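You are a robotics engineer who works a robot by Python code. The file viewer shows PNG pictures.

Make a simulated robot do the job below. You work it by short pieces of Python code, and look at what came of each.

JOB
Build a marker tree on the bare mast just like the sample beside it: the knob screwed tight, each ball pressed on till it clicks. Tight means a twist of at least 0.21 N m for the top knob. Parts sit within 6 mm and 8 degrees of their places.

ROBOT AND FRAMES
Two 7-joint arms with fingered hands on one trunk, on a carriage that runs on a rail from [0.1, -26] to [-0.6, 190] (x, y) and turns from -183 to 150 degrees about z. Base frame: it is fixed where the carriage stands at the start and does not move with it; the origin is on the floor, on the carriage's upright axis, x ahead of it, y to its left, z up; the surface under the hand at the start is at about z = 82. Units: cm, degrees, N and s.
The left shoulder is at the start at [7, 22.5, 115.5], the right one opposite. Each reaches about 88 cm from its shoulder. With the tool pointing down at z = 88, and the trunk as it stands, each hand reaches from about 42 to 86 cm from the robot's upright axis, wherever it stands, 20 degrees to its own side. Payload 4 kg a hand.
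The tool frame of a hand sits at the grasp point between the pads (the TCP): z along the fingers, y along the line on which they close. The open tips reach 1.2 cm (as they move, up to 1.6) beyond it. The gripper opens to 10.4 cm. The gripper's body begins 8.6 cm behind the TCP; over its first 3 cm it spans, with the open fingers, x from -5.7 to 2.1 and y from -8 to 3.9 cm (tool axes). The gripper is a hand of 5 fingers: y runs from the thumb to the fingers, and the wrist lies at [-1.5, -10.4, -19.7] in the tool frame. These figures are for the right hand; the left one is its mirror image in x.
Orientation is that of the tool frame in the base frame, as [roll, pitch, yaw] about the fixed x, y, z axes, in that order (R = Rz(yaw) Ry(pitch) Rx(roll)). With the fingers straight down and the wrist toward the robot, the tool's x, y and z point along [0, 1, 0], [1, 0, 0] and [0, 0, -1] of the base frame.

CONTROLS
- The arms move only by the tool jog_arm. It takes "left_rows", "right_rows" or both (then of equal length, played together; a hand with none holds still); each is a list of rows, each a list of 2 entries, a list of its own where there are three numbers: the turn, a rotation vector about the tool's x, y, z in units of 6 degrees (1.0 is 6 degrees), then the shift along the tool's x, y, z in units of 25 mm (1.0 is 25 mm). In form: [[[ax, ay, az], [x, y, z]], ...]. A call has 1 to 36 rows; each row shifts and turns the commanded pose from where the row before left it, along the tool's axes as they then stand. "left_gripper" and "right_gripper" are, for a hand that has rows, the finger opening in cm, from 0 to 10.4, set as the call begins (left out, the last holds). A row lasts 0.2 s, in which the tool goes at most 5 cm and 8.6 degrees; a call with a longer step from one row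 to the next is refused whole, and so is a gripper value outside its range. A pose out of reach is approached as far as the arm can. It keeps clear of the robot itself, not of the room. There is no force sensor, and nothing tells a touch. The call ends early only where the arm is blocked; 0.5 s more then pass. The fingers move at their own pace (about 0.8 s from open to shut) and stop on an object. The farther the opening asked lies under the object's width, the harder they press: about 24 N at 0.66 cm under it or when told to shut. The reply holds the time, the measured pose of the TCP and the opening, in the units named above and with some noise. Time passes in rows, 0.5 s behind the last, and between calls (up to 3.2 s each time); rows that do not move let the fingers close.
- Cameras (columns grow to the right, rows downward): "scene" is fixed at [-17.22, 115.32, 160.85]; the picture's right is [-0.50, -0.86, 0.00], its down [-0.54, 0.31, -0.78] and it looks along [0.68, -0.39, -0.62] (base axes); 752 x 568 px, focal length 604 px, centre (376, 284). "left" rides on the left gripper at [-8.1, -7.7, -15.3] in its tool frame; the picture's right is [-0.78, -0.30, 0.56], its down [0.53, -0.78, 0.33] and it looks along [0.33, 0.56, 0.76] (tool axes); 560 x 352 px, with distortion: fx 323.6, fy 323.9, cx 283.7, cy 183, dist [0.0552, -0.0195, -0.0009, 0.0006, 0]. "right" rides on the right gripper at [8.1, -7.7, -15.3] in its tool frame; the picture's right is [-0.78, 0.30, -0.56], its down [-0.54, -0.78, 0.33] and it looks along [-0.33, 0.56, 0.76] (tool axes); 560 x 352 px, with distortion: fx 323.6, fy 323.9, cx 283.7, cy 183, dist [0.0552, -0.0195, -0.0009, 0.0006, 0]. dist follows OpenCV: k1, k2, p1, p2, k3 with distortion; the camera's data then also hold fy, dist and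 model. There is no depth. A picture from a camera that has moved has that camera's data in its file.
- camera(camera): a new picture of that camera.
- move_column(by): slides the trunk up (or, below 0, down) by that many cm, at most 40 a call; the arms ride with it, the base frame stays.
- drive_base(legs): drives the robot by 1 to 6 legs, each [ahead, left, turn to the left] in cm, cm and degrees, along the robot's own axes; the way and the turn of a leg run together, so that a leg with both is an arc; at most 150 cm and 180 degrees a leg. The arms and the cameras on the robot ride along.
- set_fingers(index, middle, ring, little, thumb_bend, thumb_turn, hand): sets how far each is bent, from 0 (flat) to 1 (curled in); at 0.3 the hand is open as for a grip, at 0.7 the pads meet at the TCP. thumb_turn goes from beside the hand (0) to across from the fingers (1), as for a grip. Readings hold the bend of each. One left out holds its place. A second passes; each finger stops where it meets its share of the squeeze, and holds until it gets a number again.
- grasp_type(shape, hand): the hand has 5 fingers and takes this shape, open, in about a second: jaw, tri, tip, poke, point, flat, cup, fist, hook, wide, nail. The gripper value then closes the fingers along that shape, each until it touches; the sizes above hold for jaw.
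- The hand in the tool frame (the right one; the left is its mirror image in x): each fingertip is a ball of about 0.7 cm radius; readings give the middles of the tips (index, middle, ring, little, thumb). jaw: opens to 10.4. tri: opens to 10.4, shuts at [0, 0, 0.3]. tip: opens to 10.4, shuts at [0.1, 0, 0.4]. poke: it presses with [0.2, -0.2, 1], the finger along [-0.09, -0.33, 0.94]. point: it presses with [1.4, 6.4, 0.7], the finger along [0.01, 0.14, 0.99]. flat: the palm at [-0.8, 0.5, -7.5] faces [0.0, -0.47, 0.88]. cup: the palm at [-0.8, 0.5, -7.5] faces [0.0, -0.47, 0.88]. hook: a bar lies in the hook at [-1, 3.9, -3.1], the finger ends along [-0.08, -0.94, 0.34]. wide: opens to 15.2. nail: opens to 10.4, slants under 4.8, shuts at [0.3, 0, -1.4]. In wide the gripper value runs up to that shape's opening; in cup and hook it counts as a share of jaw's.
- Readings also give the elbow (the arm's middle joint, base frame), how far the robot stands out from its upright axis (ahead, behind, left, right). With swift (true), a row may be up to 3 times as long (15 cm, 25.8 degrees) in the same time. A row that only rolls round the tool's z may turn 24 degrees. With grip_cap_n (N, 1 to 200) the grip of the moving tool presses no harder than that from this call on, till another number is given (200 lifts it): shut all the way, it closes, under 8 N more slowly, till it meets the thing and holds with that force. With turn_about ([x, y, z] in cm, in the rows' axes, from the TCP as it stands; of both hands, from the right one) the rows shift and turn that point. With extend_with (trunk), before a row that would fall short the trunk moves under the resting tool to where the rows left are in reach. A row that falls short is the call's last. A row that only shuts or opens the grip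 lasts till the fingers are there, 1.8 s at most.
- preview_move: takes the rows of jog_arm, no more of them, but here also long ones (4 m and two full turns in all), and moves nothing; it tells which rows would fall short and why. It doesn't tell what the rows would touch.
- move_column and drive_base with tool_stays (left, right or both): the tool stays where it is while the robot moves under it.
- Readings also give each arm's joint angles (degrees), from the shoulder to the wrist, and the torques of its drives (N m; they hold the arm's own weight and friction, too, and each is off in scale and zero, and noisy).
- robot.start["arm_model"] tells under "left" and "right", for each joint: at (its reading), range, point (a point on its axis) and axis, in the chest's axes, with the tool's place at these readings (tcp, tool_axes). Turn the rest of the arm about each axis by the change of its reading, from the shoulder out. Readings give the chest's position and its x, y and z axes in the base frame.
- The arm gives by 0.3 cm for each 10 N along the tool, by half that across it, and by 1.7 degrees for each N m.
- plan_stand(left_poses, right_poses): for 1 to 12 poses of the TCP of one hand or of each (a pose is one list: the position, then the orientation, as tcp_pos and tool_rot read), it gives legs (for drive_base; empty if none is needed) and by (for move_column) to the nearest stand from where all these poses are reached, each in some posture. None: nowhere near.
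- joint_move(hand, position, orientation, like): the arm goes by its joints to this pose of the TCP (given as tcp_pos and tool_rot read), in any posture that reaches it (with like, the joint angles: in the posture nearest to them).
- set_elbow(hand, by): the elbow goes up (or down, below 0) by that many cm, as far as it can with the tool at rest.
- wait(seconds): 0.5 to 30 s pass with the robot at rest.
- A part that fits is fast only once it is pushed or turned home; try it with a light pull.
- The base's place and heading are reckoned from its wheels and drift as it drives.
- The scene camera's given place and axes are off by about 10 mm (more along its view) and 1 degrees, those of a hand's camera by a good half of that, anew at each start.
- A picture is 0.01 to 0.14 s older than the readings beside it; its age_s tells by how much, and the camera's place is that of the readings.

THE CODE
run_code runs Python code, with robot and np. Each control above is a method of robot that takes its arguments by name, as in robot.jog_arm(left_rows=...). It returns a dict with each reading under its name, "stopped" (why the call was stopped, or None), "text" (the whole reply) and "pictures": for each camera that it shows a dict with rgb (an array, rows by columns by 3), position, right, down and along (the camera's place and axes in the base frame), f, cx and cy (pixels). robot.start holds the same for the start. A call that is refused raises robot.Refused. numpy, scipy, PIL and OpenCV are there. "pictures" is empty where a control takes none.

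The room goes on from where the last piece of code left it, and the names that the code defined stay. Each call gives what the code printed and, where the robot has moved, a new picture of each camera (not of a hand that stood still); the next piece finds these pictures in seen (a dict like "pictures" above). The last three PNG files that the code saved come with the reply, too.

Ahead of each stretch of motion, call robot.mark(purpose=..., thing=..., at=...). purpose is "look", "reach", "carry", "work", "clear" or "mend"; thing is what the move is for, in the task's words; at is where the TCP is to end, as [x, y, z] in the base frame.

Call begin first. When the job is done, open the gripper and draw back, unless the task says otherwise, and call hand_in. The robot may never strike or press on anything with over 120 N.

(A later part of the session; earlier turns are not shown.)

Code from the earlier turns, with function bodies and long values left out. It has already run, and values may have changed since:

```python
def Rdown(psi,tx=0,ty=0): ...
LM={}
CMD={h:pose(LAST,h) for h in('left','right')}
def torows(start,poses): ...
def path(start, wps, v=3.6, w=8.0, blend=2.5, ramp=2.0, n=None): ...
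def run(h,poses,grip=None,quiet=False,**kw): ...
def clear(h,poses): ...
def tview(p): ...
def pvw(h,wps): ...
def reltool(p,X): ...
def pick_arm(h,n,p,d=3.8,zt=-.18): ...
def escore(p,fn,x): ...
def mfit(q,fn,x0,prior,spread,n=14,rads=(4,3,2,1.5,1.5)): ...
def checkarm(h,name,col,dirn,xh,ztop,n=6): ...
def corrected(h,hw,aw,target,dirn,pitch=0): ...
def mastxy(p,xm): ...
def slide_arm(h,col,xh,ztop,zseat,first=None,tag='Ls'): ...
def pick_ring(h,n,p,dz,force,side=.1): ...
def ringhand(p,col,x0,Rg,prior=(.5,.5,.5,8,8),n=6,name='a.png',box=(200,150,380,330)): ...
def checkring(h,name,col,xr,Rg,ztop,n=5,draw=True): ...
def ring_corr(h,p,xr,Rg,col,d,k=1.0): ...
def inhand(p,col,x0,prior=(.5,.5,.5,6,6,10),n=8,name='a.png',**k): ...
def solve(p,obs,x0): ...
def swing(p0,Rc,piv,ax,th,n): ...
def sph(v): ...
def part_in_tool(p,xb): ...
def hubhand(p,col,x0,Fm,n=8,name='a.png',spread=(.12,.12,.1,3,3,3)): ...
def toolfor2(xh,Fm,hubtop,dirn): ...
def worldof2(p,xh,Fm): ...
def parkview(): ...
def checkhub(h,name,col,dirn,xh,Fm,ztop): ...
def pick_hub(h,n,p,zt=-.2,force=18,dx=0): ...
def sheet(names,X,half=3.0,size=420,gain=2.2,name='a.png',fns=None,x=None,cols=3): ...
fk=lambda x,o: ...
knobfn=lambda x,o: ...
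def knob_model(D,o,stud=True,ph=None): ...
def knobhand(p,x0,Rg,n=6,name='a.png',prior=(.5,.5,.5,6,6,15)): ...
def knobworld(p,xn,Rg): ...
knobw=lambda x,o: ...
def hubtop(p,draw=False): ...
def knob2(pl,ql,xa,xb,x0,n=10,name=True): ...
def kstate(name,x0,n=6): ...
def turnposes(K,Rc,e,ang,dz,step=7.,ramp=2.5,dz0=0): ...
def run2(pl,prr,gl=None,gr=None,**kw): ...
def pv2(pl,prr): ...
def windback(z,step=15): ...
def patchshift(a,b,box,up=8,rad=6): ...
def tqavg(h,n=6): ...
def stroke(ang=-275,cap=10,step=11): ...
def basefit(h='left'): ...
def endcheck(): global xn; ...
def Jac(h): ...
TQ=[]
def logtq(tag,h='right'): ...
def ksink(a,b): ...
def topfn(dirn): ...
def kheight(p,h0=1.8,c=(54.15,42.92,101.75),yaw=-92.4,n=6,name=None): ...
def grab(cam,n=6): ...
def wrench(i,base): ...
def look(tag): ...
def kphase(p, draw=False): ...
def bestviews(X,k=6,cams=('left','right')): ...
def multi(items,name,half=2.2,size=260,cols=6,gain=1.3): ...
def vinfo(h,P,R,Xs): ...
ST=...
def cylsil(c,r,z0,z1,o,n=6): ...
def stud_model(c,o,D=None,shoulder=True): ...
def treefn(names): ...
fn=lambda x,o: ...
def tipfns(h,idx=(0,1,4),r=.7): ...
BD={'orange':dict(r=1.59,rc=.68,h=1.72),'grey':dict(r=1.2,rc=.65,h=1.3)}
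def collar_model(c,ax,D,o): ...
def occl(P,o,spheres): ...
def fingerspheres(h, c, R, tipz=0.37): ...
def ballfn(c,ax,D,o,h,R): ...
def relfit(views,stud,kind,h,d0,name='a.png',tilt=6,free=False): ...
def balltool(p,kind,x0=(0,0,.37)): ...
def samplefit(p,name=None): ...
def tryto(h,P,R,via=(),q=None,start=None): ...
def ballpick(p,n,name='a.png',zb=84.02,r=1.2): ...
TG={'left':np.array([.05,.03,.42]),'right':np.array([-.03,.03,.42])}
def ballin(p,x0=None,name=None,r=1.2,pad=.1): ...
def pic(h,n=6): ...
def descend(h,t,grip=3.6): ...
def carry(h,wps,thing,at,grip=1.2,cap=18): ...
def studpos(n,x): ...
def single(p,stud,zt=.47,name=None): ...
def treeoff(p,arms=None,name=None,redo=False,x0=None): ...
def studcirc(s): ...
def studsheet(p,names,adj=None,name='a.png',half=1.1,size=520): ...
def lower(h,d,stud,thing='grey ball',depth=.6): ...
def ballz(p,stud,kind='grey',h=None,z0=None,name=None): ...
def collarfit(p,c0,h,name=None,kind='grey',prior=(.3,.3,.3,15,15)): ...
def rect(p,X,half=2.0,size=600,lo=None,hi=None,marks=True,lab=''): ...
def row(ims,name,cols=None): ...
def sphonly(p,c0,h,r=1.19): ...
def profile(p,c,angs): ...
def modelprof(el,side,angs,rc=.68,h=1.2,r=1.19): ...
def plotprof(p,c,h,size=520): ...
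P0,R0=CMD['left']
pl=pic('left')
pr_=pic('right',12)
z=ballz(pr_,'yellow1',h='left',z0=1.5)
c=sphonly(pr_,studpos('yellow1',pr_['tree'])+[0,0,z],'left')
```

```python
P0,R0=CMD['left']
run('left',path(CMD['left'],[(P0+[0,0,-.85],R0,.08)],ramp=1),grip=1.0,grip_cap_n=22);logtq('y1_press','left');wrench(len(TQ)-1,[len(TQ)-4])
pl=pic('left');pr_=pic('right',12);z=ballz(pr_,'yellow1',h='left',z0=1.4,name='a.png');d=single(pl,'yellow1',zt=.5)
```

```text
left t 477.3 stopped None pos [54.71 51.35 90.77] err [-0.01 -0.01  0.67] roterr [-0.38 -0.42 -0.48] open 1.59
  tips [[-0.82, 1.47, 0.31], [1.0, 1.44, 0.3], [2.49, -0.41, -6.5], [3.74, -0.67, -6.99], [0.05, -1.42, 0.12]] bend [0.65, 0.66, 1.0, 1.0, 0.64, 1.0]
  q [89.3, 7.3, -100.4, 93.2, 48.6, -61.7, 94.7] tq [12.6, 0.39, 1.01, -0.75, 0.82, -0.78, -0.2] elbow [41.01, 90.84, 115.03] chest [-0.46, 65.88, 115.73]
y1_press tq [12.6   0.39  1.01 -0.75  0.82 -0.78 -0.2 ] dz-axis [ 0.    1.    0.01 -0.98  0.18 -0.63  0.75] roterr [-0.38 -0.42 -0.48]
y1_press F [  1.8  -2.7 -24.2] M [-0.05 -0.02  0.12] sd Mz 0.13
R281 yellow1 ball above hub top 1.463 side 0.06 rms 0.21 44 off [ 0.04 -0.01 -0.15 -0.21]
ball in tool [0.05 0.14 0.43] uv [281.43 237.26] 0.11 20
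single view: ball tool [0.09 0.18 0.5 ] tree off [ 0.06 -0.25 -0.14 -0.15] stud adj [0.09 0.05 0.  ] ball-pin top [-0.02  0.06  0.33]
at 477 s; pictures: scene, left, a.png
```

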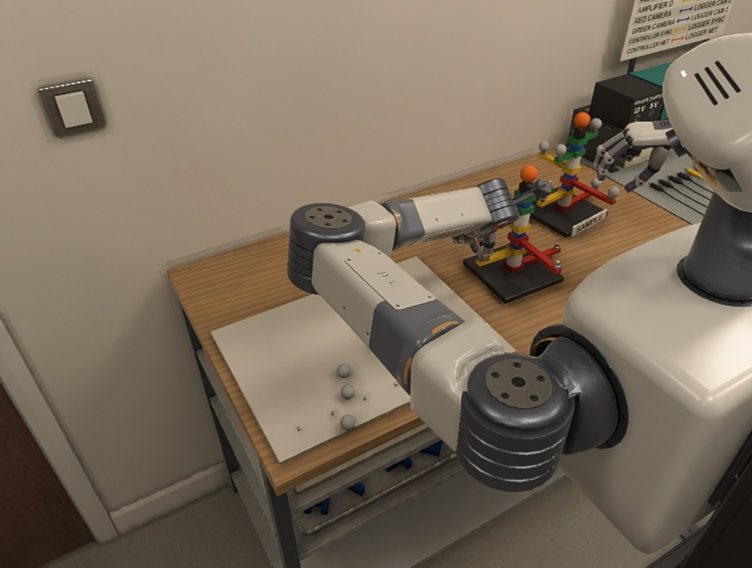

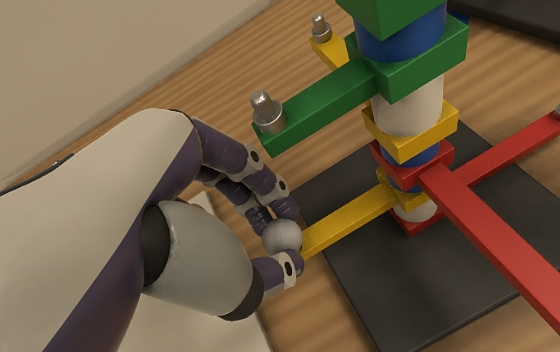

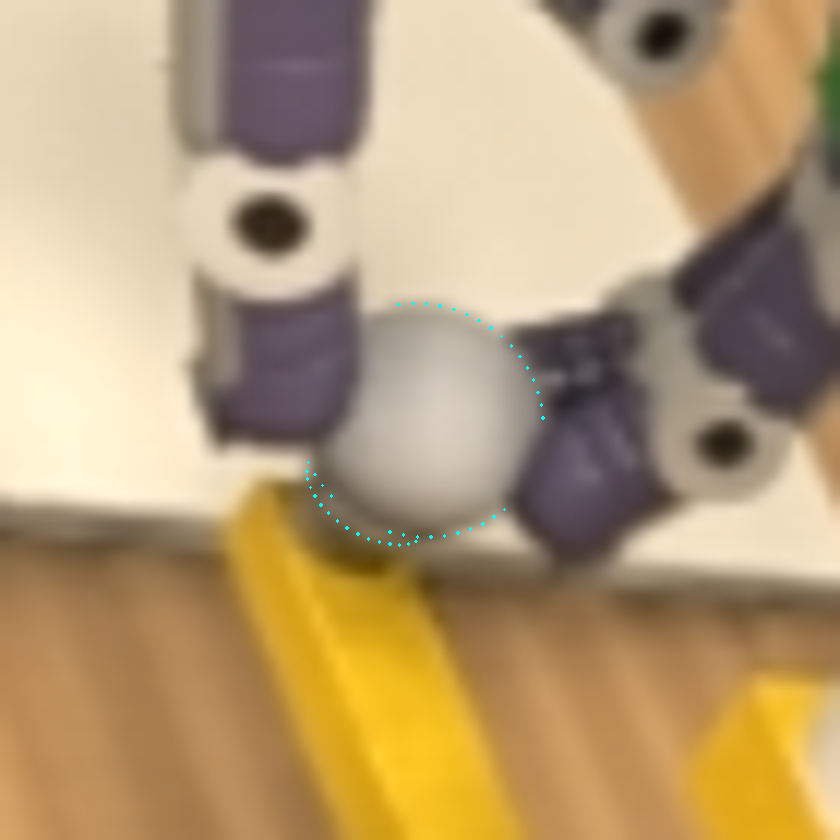

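```python
P0,R0=CMD['left']
run('left',path(CMD['left'],[(P0+[0,0,.85],R0,.2)],ramp=1),quiet=True);logtq('y1_neutral','left');iy=[i for i,t in enumerate(TQ) if t[0]=='y1_up'];wrench(len(TQ)-1,iy)
run('left',path(CMD['left'],[(P0+[0,0,1.2],R0,.06)],ramp=1),grip_cap_n=3);logtq('y1_pull','left');wrench(len(TQ)-1,iy)
pl=pic('left');pr_=pic('right',12);z=ballz(pr_,'yellow1',h='left',z0=1.5,name='a.png');d=single(pl,'yellow1',zt=.6)
```

```text
y1_neutral tq [21.18  0.53  6.16 -0.65 -0.04 -0.23 -0.05] dz-axis [ 0.    1.    0.01 -0.98  0.18 -0.63  0.75] roterr [-0.31 -0.04 -0.38]
y1_neutral F [-0.3  0.3 -7.9] M [-0.01  0.03  0.08] sd Mz 0.13
left t 479.2 stopped None pos [54.7  51.38 91.24] err [-0.02  0.02 -0.06] roterr [-0.05  0.3  -0.27] open 1.67
  tips [[-1.01, 1.46, 0.42], [0.94, 1.53, 0.35], [2.53, -0.49, -6.32], [3.56, -0.56, -6.98], [0.09, -1.68, 0.32]] bend [0.64, 0.64, 1.0, 1.0, 0.64, 1.0]
  q [89.6, 7.4, -100.0, 93.4, 49.8, -62.3, 94.0] tq [24.01, 0.1, 9.02, -0.81, -0.72, 0.38, 0.04] elbow [40.59, 90.7, 115.15] chest [-0.12, 65.78, 115.78]
y1_pull tq [24.01  0.1   9.02 -0.81 -0.72  0.38  0.04] dz-axis [-0.    1.    0.01 -0.98  0.17 -0.62  0.76] roterr [-0.05  0.3  -0.27]
y1_pull F [ 0.6 -1.2 -2.3] M [-0.01  0.03 -0.  ] sd Mz 0.12
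R282 yellow1 ball above hub top 1.486 side 0.05 rms 0.24 43 off [ 0.04 -0.17 -0.16  0.02]
ball in tool [0.05 0.11 0.56] uv [282.86 238.14] 0.12 24
single view: ball tool [0.07 0.13 0.6 ] tree off [ 0.03 -0.29 -0.08 -0.17] stud adj [0.04 0.02 0.  ] ball-pin top [-0.    0.05  0.39]
at 479 s; pictures: scene, a.png
```

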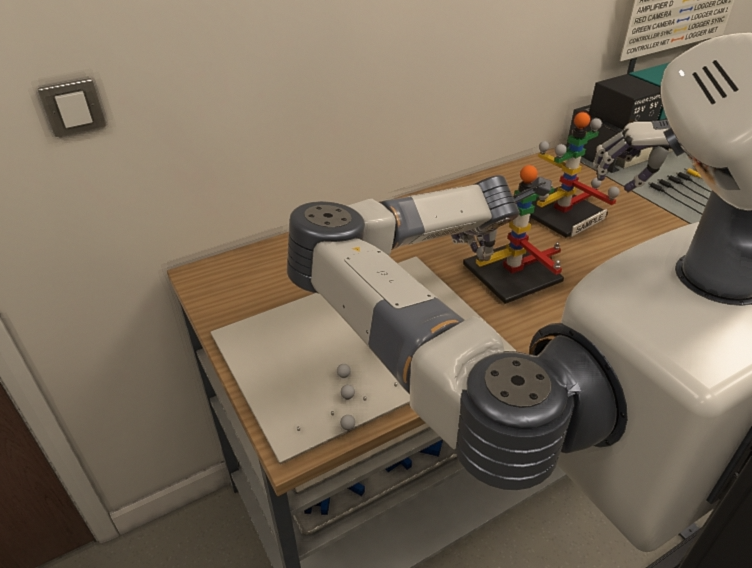

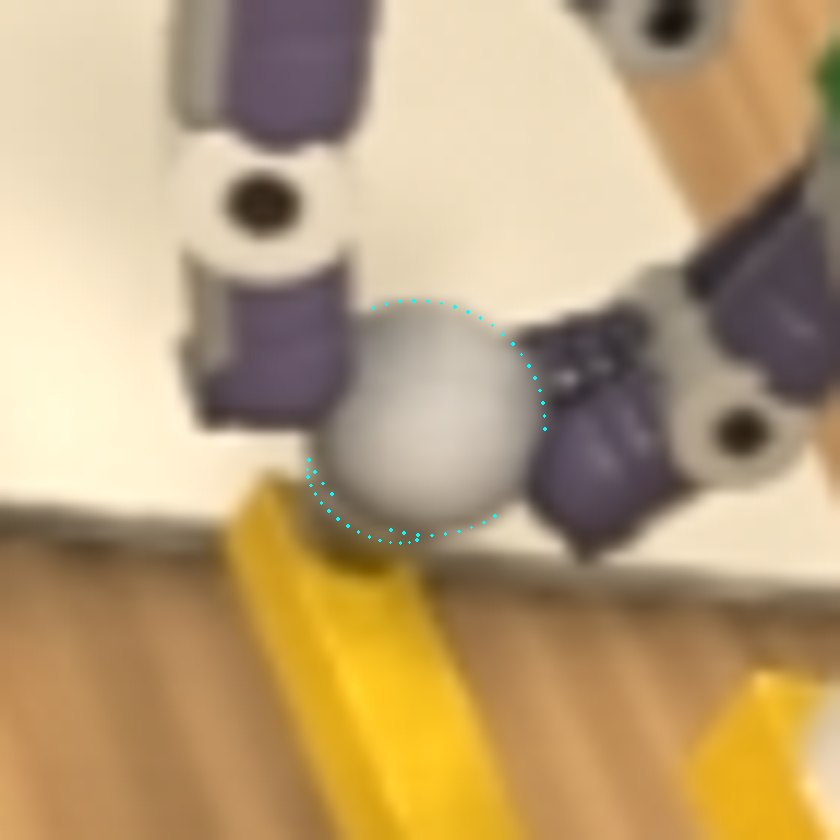

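```python
P0,R0=CMD['left']
run('left',path(CMD['left'],[(P0+[0,0,.27],R0,.06)],ramp=1));logtq('y1_pull2','left');iy=[i for i,t in enumerate(TQ) if t[0] in('y1_up','yellow1_hover')];wrench(len(TQ)-1,iy)
pl=pic('left');pr_=pic('right',12);z=ballz(pr_,'yellow1',h='left',z0=1.5,name='a.png');d=single(pl,'yellow1',zt=.7)
```

```text
left t 480.2 stopped None pos [54.63 51.44 91.42] err [-0.09  0.08 -0.15] roterr [-0.15  0.32 -0.27] open 1.77
  tips [[-0.83, 1.52, 0.35], [0.94, 1.53, 0.35], [2.54, -0.64, -6.14], [3.57, -0.72, -6.67], [0.09, -1.68, 0.32]] bend [0.64, 0.63, 0.99, 1.0, 0.63, 1.0]
  q [90.5, 7.3, -100.6, 93.4, 50.5, -61.8, 94.4] tq [25.91, -0.53, 10.21, -0.99, -0.81, 0.49, 0.09] elbow [40.7, 90.87, 115.67] chest [-0.14, 65.78, 115.81]
y1_pull2 tq [25.91 -0.53 10.21 -0.99 -0.81  0.49  0.09] dz-axis [-0.    1.   -0.01 -0.98  0.18 -0.62  0.76] roterr [-0.15  0.32 -0.27]
y1_pull2 F [-0.5 -0.4  2.2] M [0.08 0.05 0.03] sd Mz 0.12
R283 yellow1 ball above hub top 1.451 side 0.04 rms 0.23 44 off [-0.02 -0.2  -0.11  0.03]
ball in tool [0.17 0.15 0.99] uv [285.13 239.91] 0.11 26
single view: ball tool [0.02 0.01 0.7 ] tree off [-0.02 -0.27 -0.11 -0.14] stud adj [0. 0. 0.] ball-pin top [-0.09  0.02  0.55]
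at 480 s; pictures: scene, a.png
```

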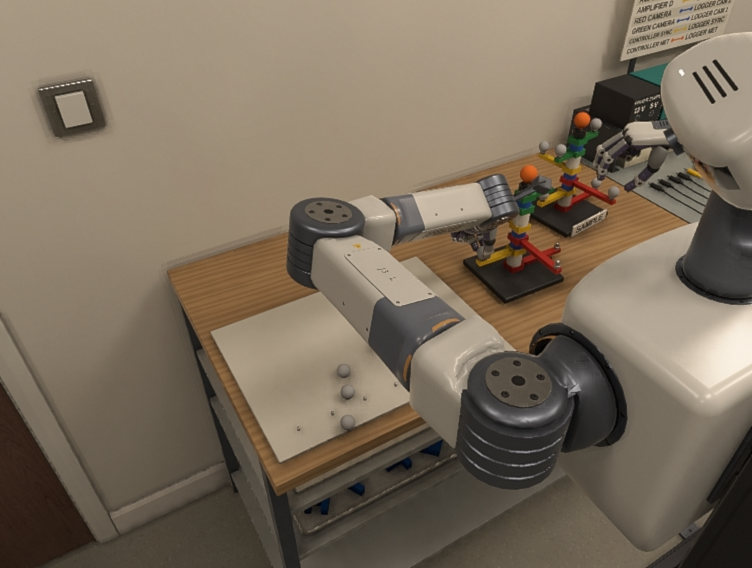

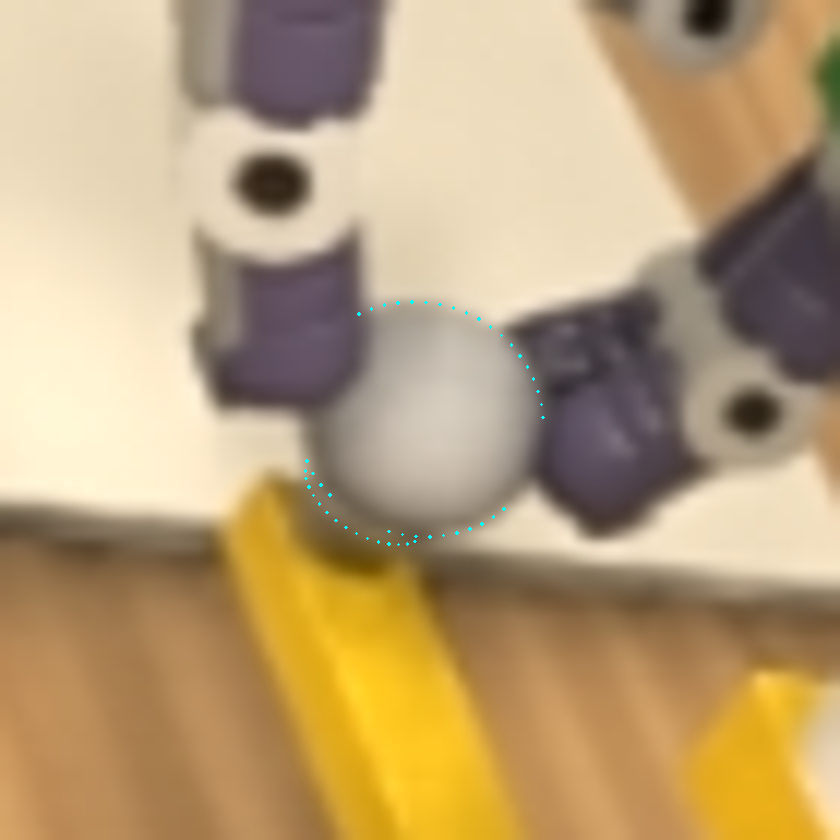

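```python
def goto(h,wps,purpose,thing,at,grip=None,**kw):
    ps=path(CMD[h],wps);clear(h,ps);t=robot.preview_move(**{h+'_rows':torows(CMD[h],ps[:36])})['text'];print(len(ps),t.split('\n')[0])
    if 'every row' not in t: print(t);return False
    robot.mark(purpose=purpose,thing=thing,at=[round(float(v),1) for v in at]);run(h,ps,grip=grip,**kw);return True
P0,R0=CMD['left']
robot.mark(purpose='clear',thing='grey ball',at=[54.5,53,94.5])
run('left',[CMD['left']],grip=3.5,quiet=True)
Rg=Rdown(-50,-2,0);Ph=LM['ball4']+[0,.08,4.8]
ok=goto('left',[(P0+[0,1.0,2.8],R0,.45),(P0+[-3,10,5],Rdown(-16,-2,-12)),(Ph+[1.5,-5,4],Rdown(-46,-2,-1)),(Ph,Rg,.7)],'reach','grey ball',LM['ball4']+[0,0,.3])
if ok:
    pl=pic('left',8);t=ballpick(pl,'ball4',r=1.19);pr_=pic('right',8);ballz(pr_,'yellow1',name='b.png')
```

```text
arm axis clearance {'mast': np.float64(19.8), 's_top': np.float64(47.1), 's_gL': np.float64(43.0)} allok True q end [ 102.   91. -119.  138.   79.  -39.   -3.] elbow [  7.89 122.32 115.03]
18 every row is in reach
left t 485.7 stopped None pos [36.43 91.29 88.67] err [ 0.06  0.26 -0.15] roterr [-0.27  0.17 -0.2 ] open 3.53
  tips [[-0.8, 2.42, 0.35], [0.89, 2.52, 0.43], [2.46, -0.72, -5.64], [3.67, -0.78, -6.22], [0.03, -2.59, 0.3]] bend [0.57, 0.56, 0.95, 0.96, 0.56, 1.0]
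  q [97.6, 91.4, -115.0, 137.1, 80.5, -39.4, -5.0] tq [7.33, -0.56, 7.35, 0.39, 0.09, 1.01, 0.04] elbow [7.73, 122.01, 114.84] chest [-0.21, 65.75, 115.52]
ball4 shift [-0.03 -0.04  0.08] sd [0.05 0.01 0.08] tool [-0.14 -0.26  4.56] rms 0.14 56 free [-0.06 -0.03  0.13]
R284 yellow1 ball above hub top 1.469 side 0.02 rms 0.16 67 off [-0.02 -0.2  -0.1   0.02]
at 486 s; pictures: scene, left, a.png, b.png
```

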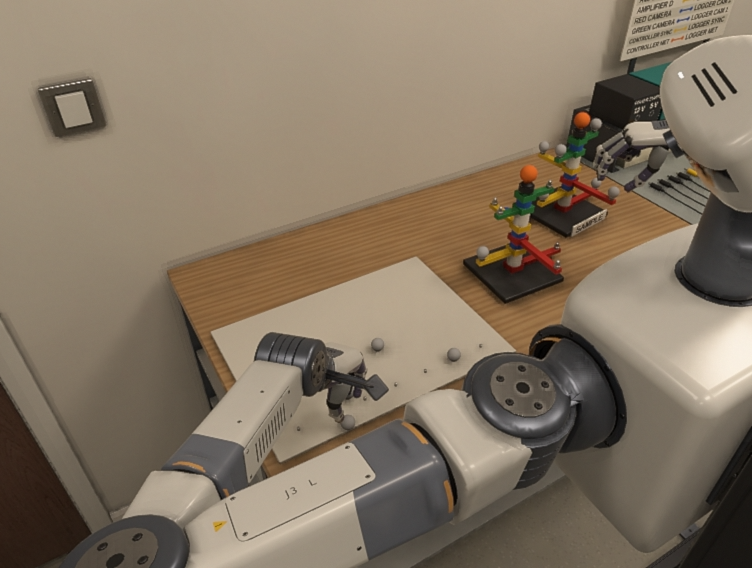

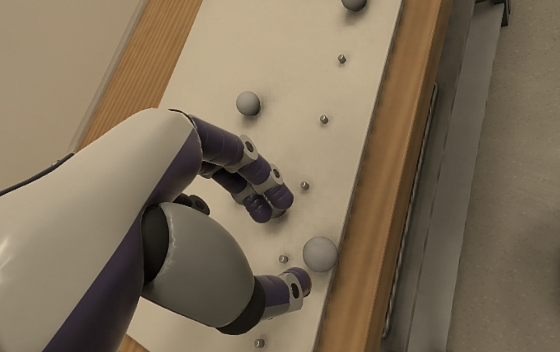

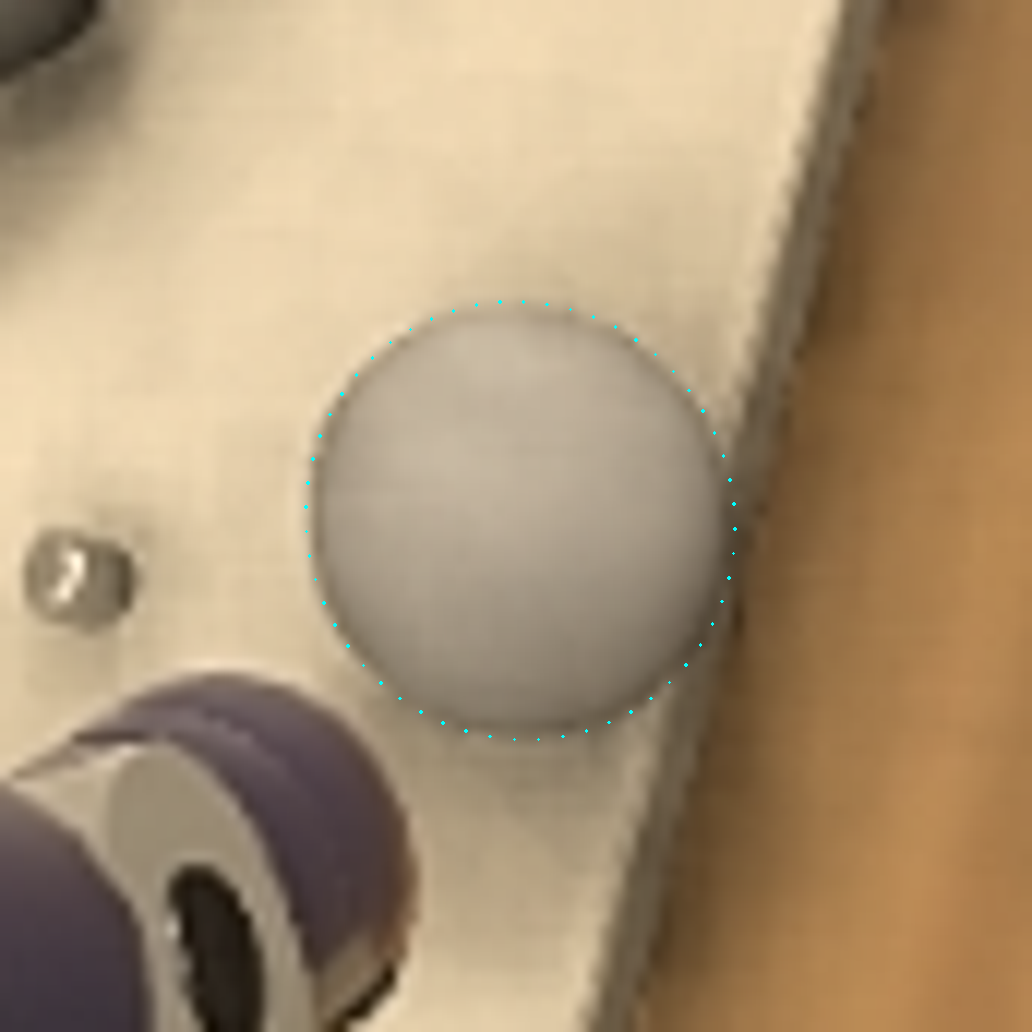

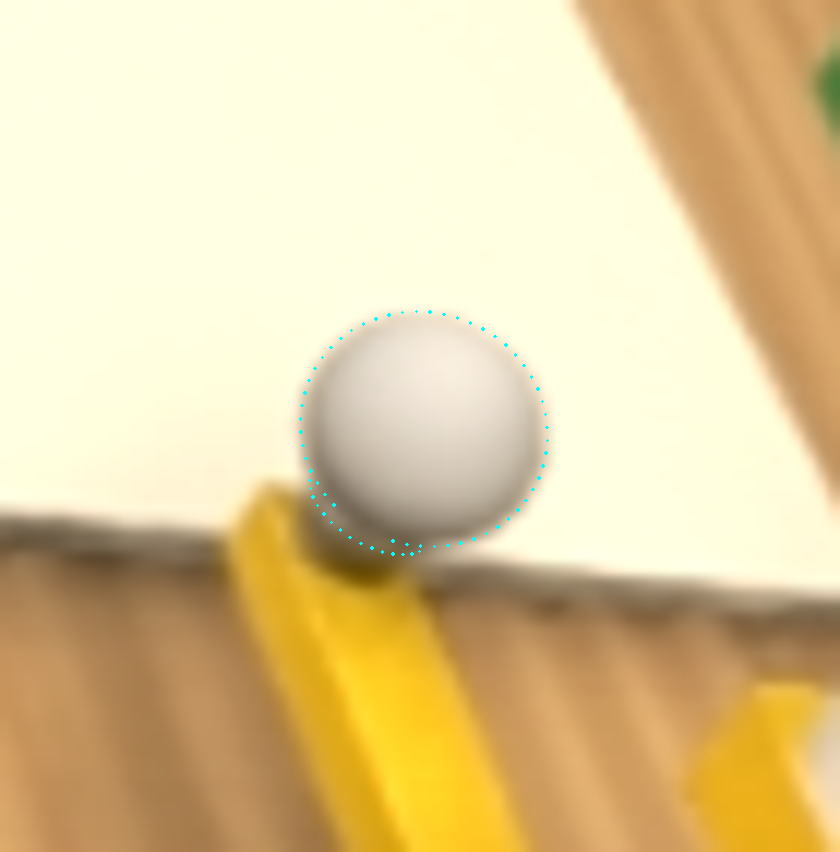

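```python
TG['left']=np.array([.03,.02,.3])
e=descend('left',t,grip=None)
if e<.1:
    run('left',[CMD['left']],grip=1.2,grip_cap_n=6);p=pic('left');xb=ballin(p,name='b.png',r=1.19)
```

```text
to [36.15 91.03 84.55]
left t 487.2 stopped None pos [36.22 91.12 84.37] err [ 0.07  0.09 -0.18] roterr [-0.33  0.24 -0.2 ] open 3.53
  tips [[-0.8, 2.42, 0.35], [0.89, 2.52, 0.43], [2.46, -0.72, -5.64], [3.67, -0.78, -6.22], [0.03, -2.59, 0.3]] bend [0.57, 0.56, 0.95, 0.96, 0.56, 1.0]
  q [91.8, 88.7, -118.7, 134.7, 72.1, -32.1, -2.1] tq [8.86, 0.29, 6.97, 0.94, -0.14, 1.05, 0.1] elbow [9.32, 122.55, 114.69] chest [-0.21, 65.76, 115.52]
ball in tool [0.11 0.1  0.55] uv [282.08 238.81] 0.14 58
off across the view [-0.04 -0.03  0.03] 0.05717656924684938
left t 488.6 stopped None pos [36.31 91.12 84.44] err [ 0.16  0.09 -0.11] roterr [-0.2   0.09 -0.3 ] open 2.07
  tips [[-0.81, 1.64, 0.43], [0.83, 1.59, 0.26], [2.44, -0.77, -6.24], [3.57, -0.83, -6.8], [0.04, -1.63, 0.13]] bend [0.64, 0.64, 1.0, 1.0, 0.62, 1.0]
  q [91.8, 88.7, -118.6, 134.7, 72.1, -32.2, -2.0] tq [8.33, -0.12, 6.57, 0.6, -0.02, 1.13, 0.08] elbow [9.32, 122.55, 114.69] chest [-0.22, 65.76, 115.52]
ball in tool [0.14 0.26 0.65] uv [281.8  237.04] 0.14 24
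at 489 s; pictures: scene, left, a.png, b.png
```

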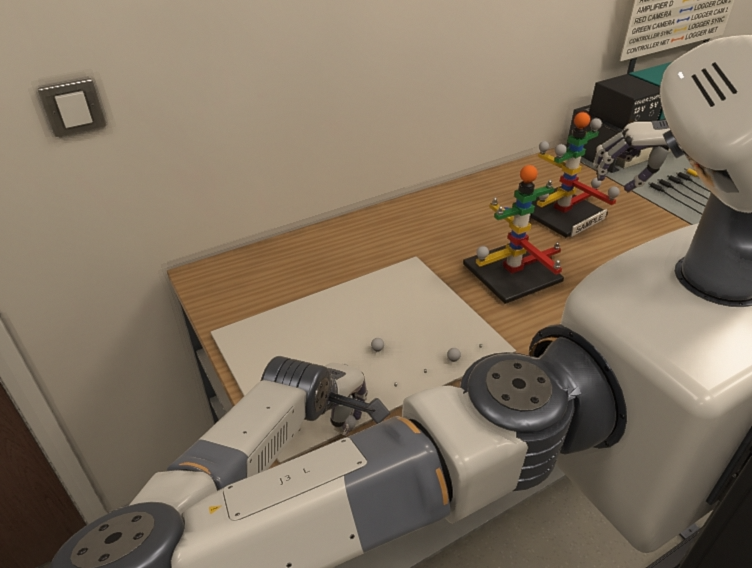

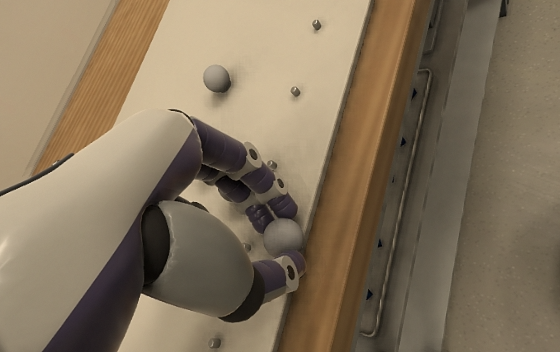

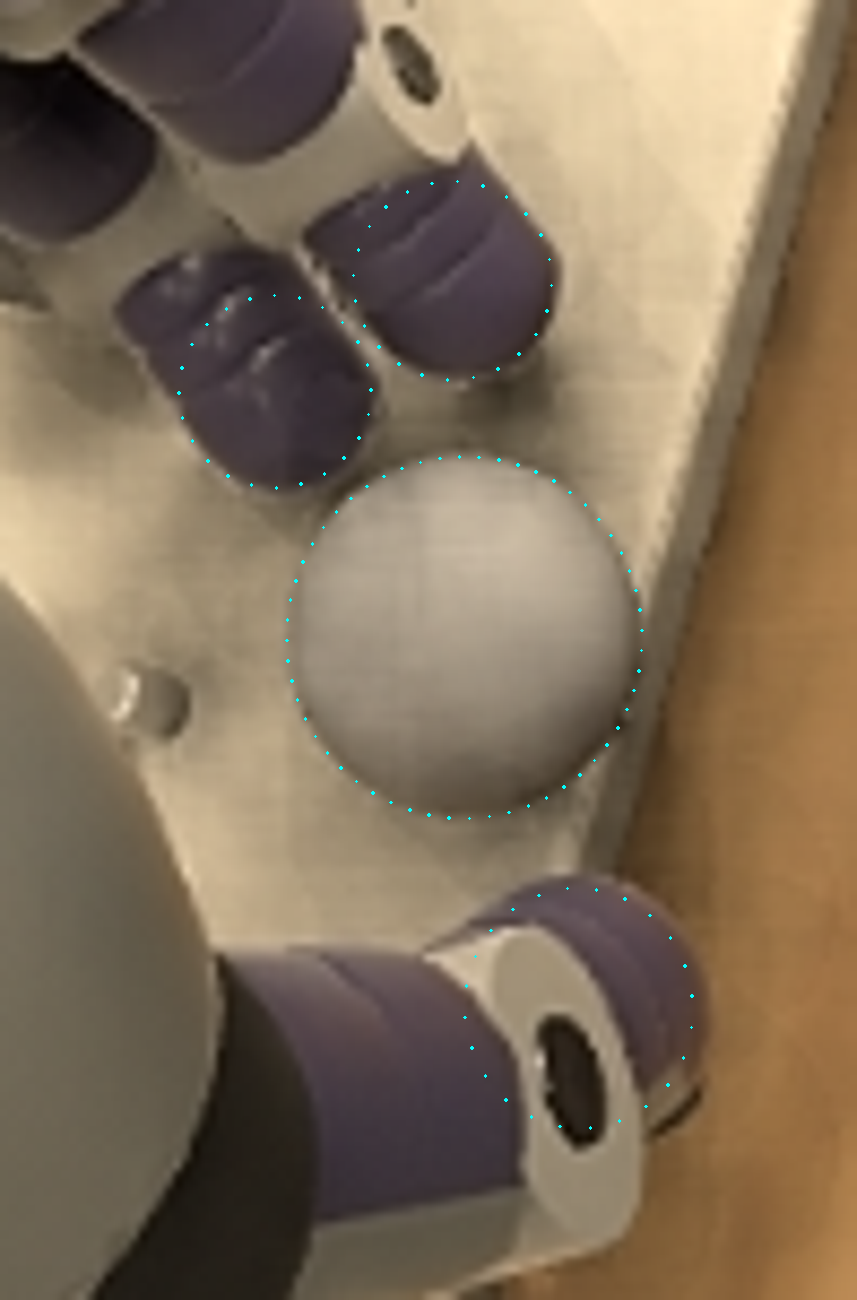

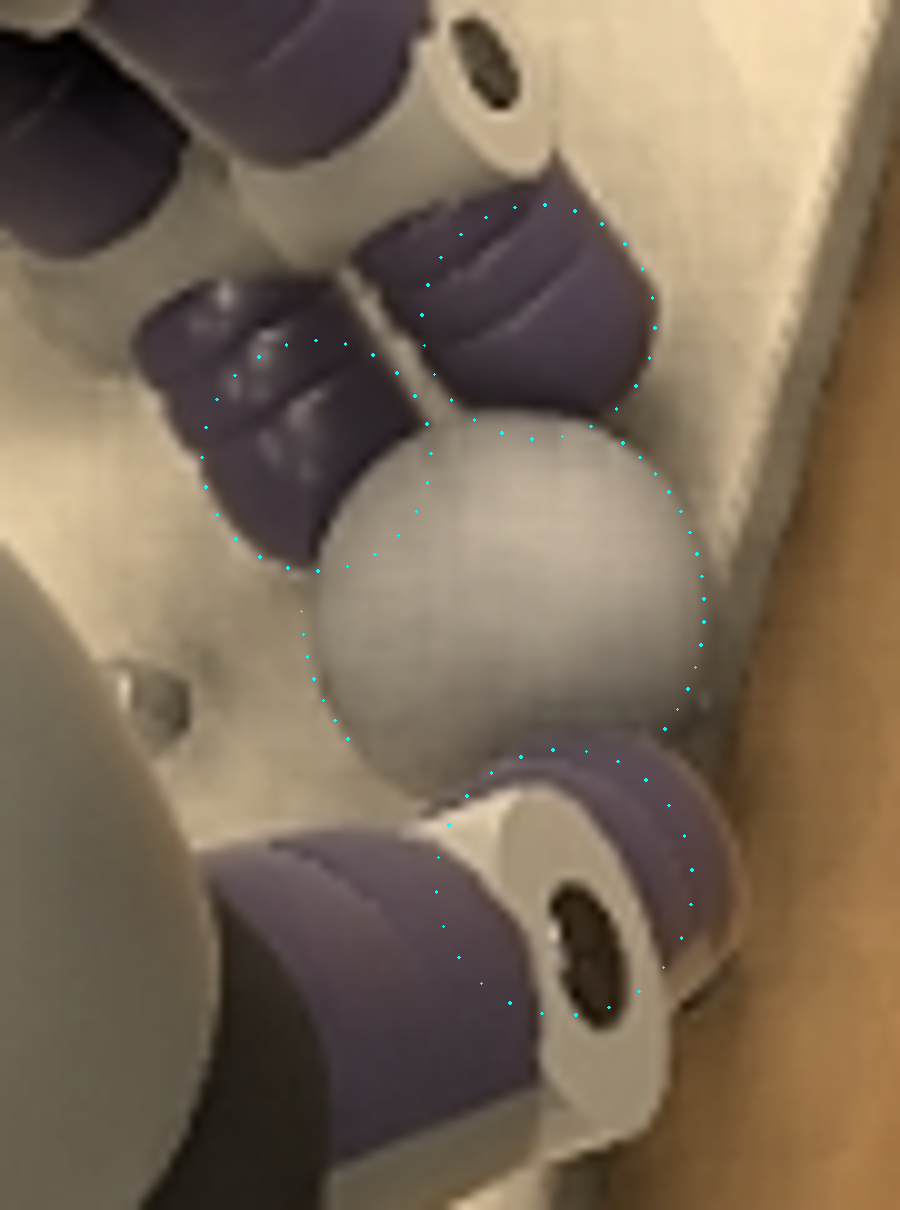

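```python
P0,R0=CMD['left'];Rp=Rdown(-40,-2,0);S=ST['red2']+[0.05,-.1,0]
Ph=S+Rp[:,0]*.8+[0,0,1.12+2.7]-Rp@np.array([.05,.08,.4])
ok=carry('left',[(P0+[0,0,1.6],R0,.35),(P0+[1,-5,8],R0),(Ph+[0,8,1.5],Rp),(Ph,Rp,.6)],'grey ball',S+[0,0,1.8],grip=None,cap=6)
if ok:
    pl=pic('left',8);pr_=pic('right',16);d1=single(pl,'red2',zt=.45);d,m=relfit([pl,pr_],'red2','grey','left',d1,tilt=3)
    c=sphonly(pr_,studpos('red2',pr_['tree'])+[0,0,1.12]+d,'left');row([rect(pr_,c,half=2.1,size=700),plotprof(pr_,c,'left',700)],'b.png')
```

```text
arm axis clearance {'mast': np.float64(22.8), 's_top': np.float64(46.8), 's_gL': np.float64(44.1)} allok True q end [ 98.  -5. -97.  98.  59. -66.  72.] elbow [ 40.19  83.53 119.85]
20 every row is in reach
left t 493.0 stopped None pos [43.31 43.77 96.11] err [-0.07  0.   -0.07] roterr [-0.06 -0.08 -0.4 ] open 2.08
  tips [[-0.81, 1.64, 0.43], [0.9, 1.53, 0.38], [2.51, -0.42, -6.59], [3.67, -0.62, -7.0], [0.14, -1.6, 0.2]] bend [0.64, 0.64, 1.0, 1.0, 0.62, 1.0]
  q [94.8, -4.3, -94.3, 98.1, 57.4, -68.3, 70.5] tq [21.79, 0.55, 8.72, -1.19, -1.02, 0.52, 0.06] elbow [40.13, 83.84, 117.97] chest [-0.22, 65.77, 115.55]
ball in tool [0.11 0.09 0.51] uv [281.68 238.81] 0.15 32
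single view: ball tool [0.08 0.06 0.45] tree off [ 0.08 -0.4  -0.05  0.02] stud adj [-0.05  0.05 -0.  ] ball-pin top [0.41 0.7  2.71]
ball-pin top [0.53 0.69 2.57] sd [0.03 0.01 0.03] tilt [-0.29 -0.11] [2.26 1.88] mouth [0.53 0.69 1.4 ] rms 0.13 148
  tree offs [ 0.08 -0.4  -0.05 -0.01 -0.2  -0.14] stud offs [ 0.03 -0.36 -0.05 -0.04 -0.18 -0.14]
at 493 s; pictures: scene, left, a.png, b.png
```

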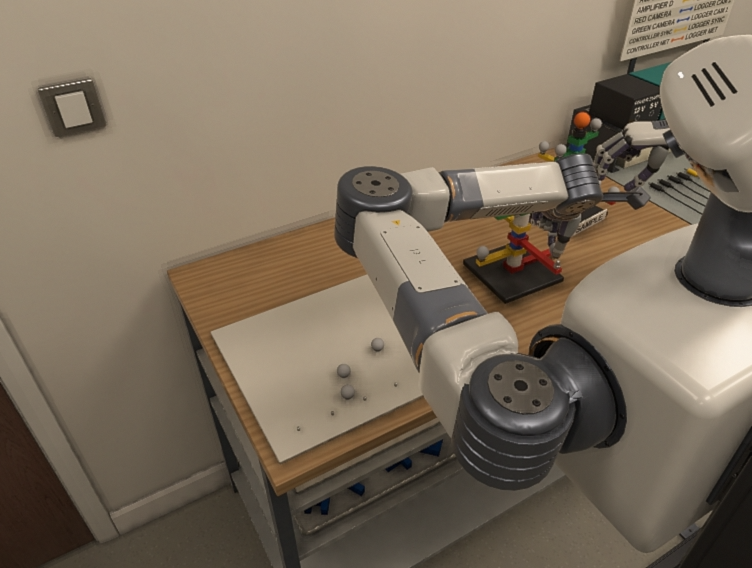

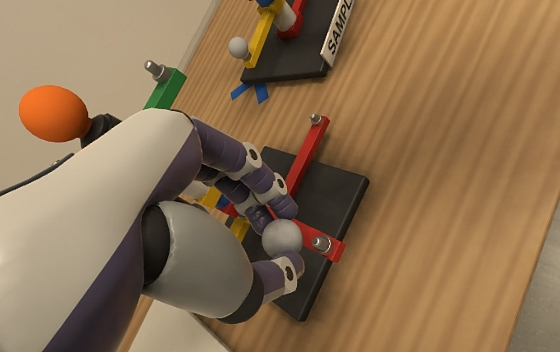

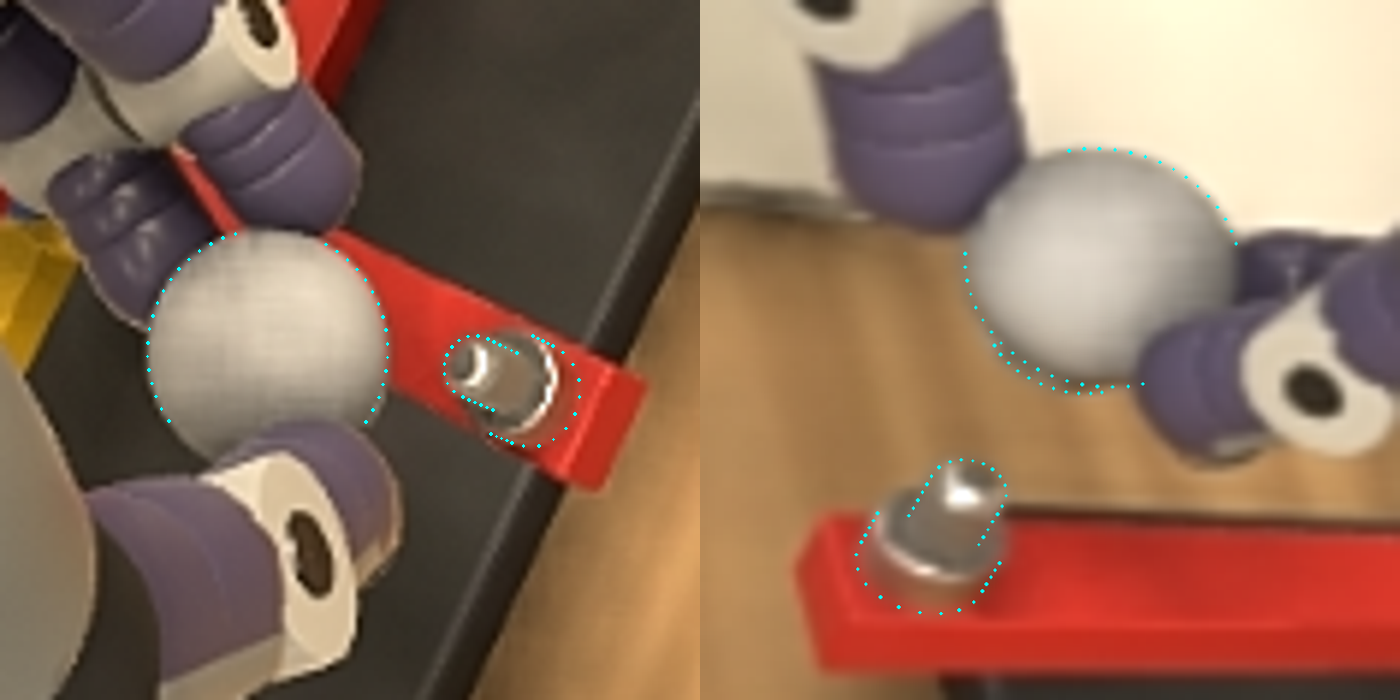

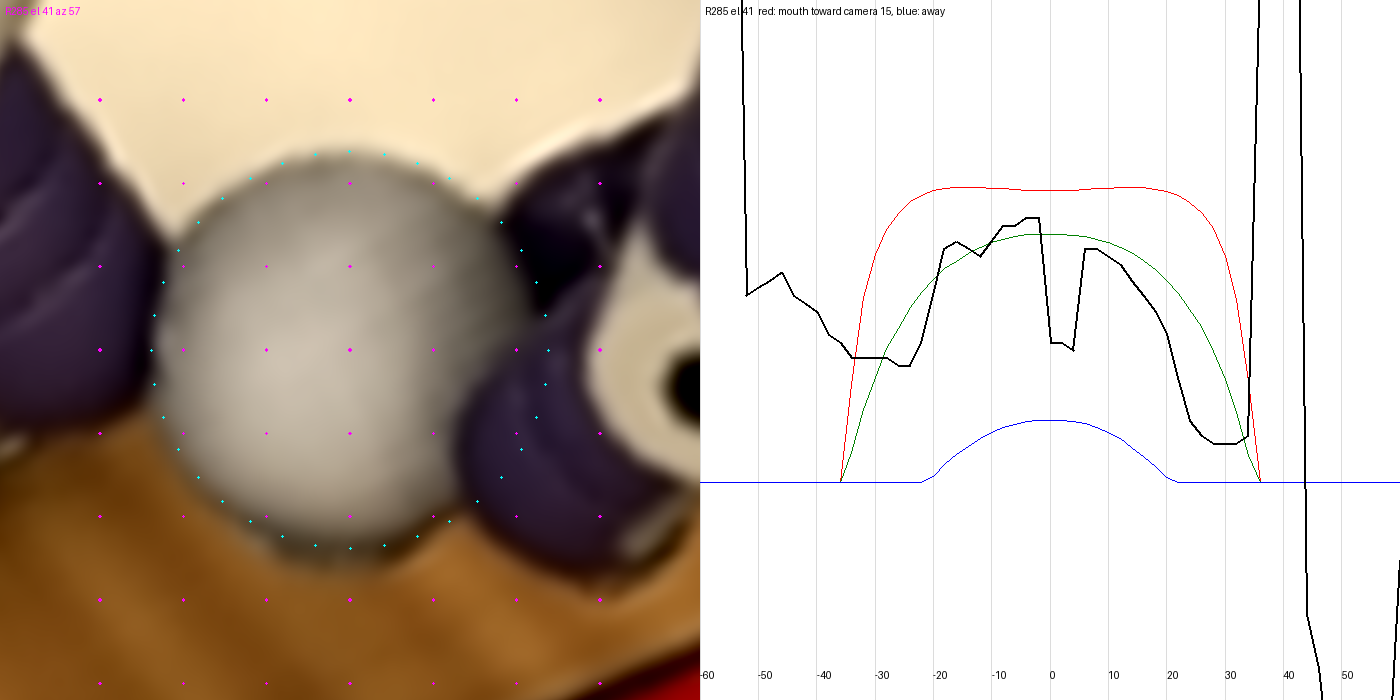

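```python
lower('left',[.49,.71,2.57],'red2',depth=.45)
pl=pic('left');pr_=pic('right',10);z=ballz(pr_,'red2',h='left',z0=2.0,name='a.png');d=single(pl,'red2',zt=.58)
```

```text
red2_hover tq [21.79  0.55  8.72 -1.19 -1.02  0.52  0.06] dz-axis [ 0.    1.   -0.08 -0.99  0.09 -0.59  0.78] roterr [-0.06 -0.08 -0.4 ]
left t 494.3 stopped None pos [42.71 43.22 94.22] err [-0.18  0.16 -0.14] roterr [-0.06 -0.08 -0.4 ] open 1.97
  tips [[-0.81, 1.64, 0.43], [0.9, 1.53, 0.38], [2.51, -0.42, -6.59], [3.67, -0.62, -7.0], [-0.01, -1.58, 0.27]] bend [0.64, 0.64, 1.0, 1.0, 0.63, 1.0]
  q [89.4, -5.4, -93.3, 97.5, 52.6, -70.5, 69.9] tq [21.24, -0.04, 8.99, -0.87, -0.99, 0.55, 0.08] elbow [40.39, 83.12, 115.41] chest [-0.18, 65.79, 115.83]
red2_on tq [21.24 -0.04  8.99 -0.87 -0.99  0.55  0.08] dz-axis [ 0.    1.    0.01 -1.    0.05 -0.59  0.78] roterr [-0.06 -0.08 -0.4 ]
red2_on F [-0.7 -0.5 -0.2] M [ 0.01 -0.03  0.02] sd Mz 0.11
R286 red2 ball above hub top 1.82 side 0.01 rms 0.2 39 off [-0.03 -0.2  -0.09  0.1 ]
ball in tool [0.04 0.05 0.46] uv [282.25 238.67] 0.13 33
single view: ball tool [0.11 0.12 0.58] tree off [ 0.11 -0.2  -0.11  0.08] stud adj [0.04 0.09 0.  ] ball-pin top [-0.05 -0.08  0.75]
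at 494 s; pictures: scene, left, a.png
```

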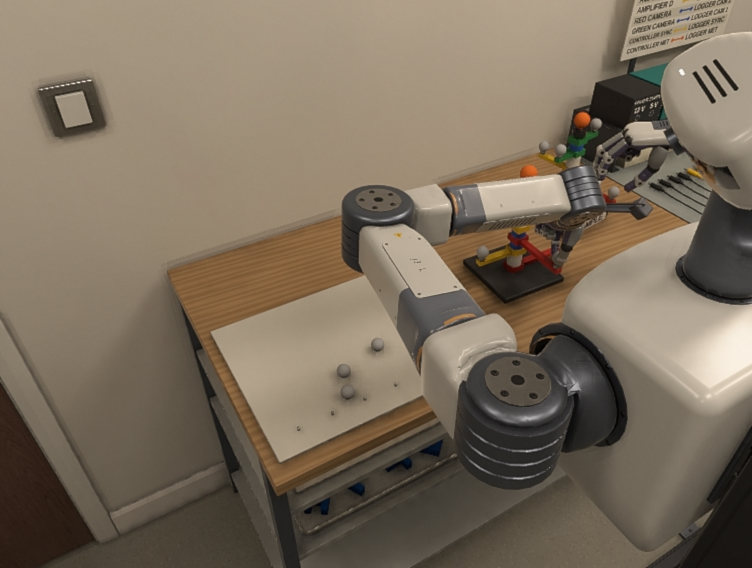

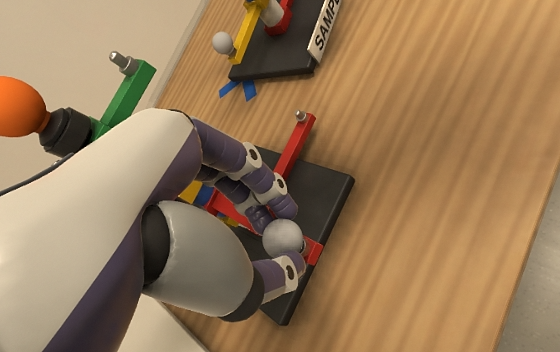

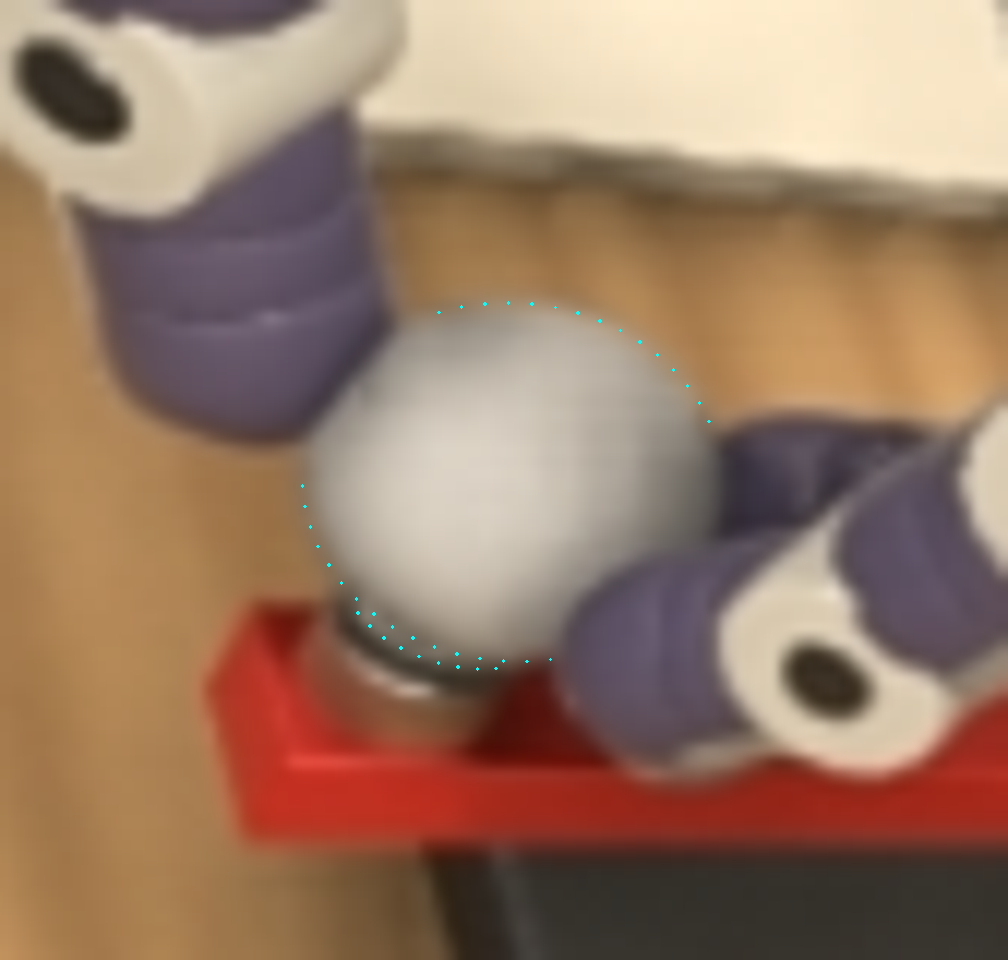

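```python
def press(h,stud,dz,dxy=(0,0)):
    P0,R0=CMD[h];run(h,path(CMD[h],[(P0+[dxy[0],dxy[1],-dz],R0,.1)],ramp=1),grip=1.0,grip_cap_n=22);logtq(stud+'_press',h);wrench(len(TQ)-1,[i for i,t in enumerate(TQ) if t[0] in(stud+'_hover',stud+'_on')])
press('left','red2',.43+1.05,(.02,.03))
pl=pic('left');pr_=pic('right',10);z=ballz(pr_,'red2',h='left',z0=1.4,name='a.png');ballin(pl,r=1.19)
```

```text
left t 495.7 stopped None pos [42.76 43.19 93.83] err [-0.15  0.1   0.95] roterr [-0.35 -0.1  -0.4 ] open 1.61
  tips [[-0.9, 1.43, 0.25], [0.9, 1.49, 0.39], [2.47, -0.54, -6.47], [3.67, -0.62, -7.0], [0.04, -1.38, 0.22]] bend [0.65, 0.65, 1.0, 1.0, 0.64, 1.0]
  q [86.4, -5.4, -91.3, 97.2, 50.5, -72.2, 68.1] tq [12.77, -0.42, 1.69, -1.03, 0.8, -0.23, -0.06] elbow [40.33, 83.19, 113.22] chest [-0.38, 65.9, 115.42]
red2_press tq [12.77 -0.42  1.69 -1.03  0.8  -0.23 -0.06] dz-axis [ 0.    1.    0.06 -1.    0.01 -0.59  0.77] roterr [-0.35 -0.1  -0.4 ]
red2_press F [ -1.   -2.  -20.2] M [ 0.01 -0.01 -0.  ] sd Mz 0.12
R287 red2 ball above hub top 1.304 side 0.01 rms 0.24 35 off [ 0.02 -0.1  -0.12 -0.02]
ball in tool [0.13 0.15 0.46] uv [280.57 237.9 ] 0.15 31
at 496 s; pictures: scene, left, a.png
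```

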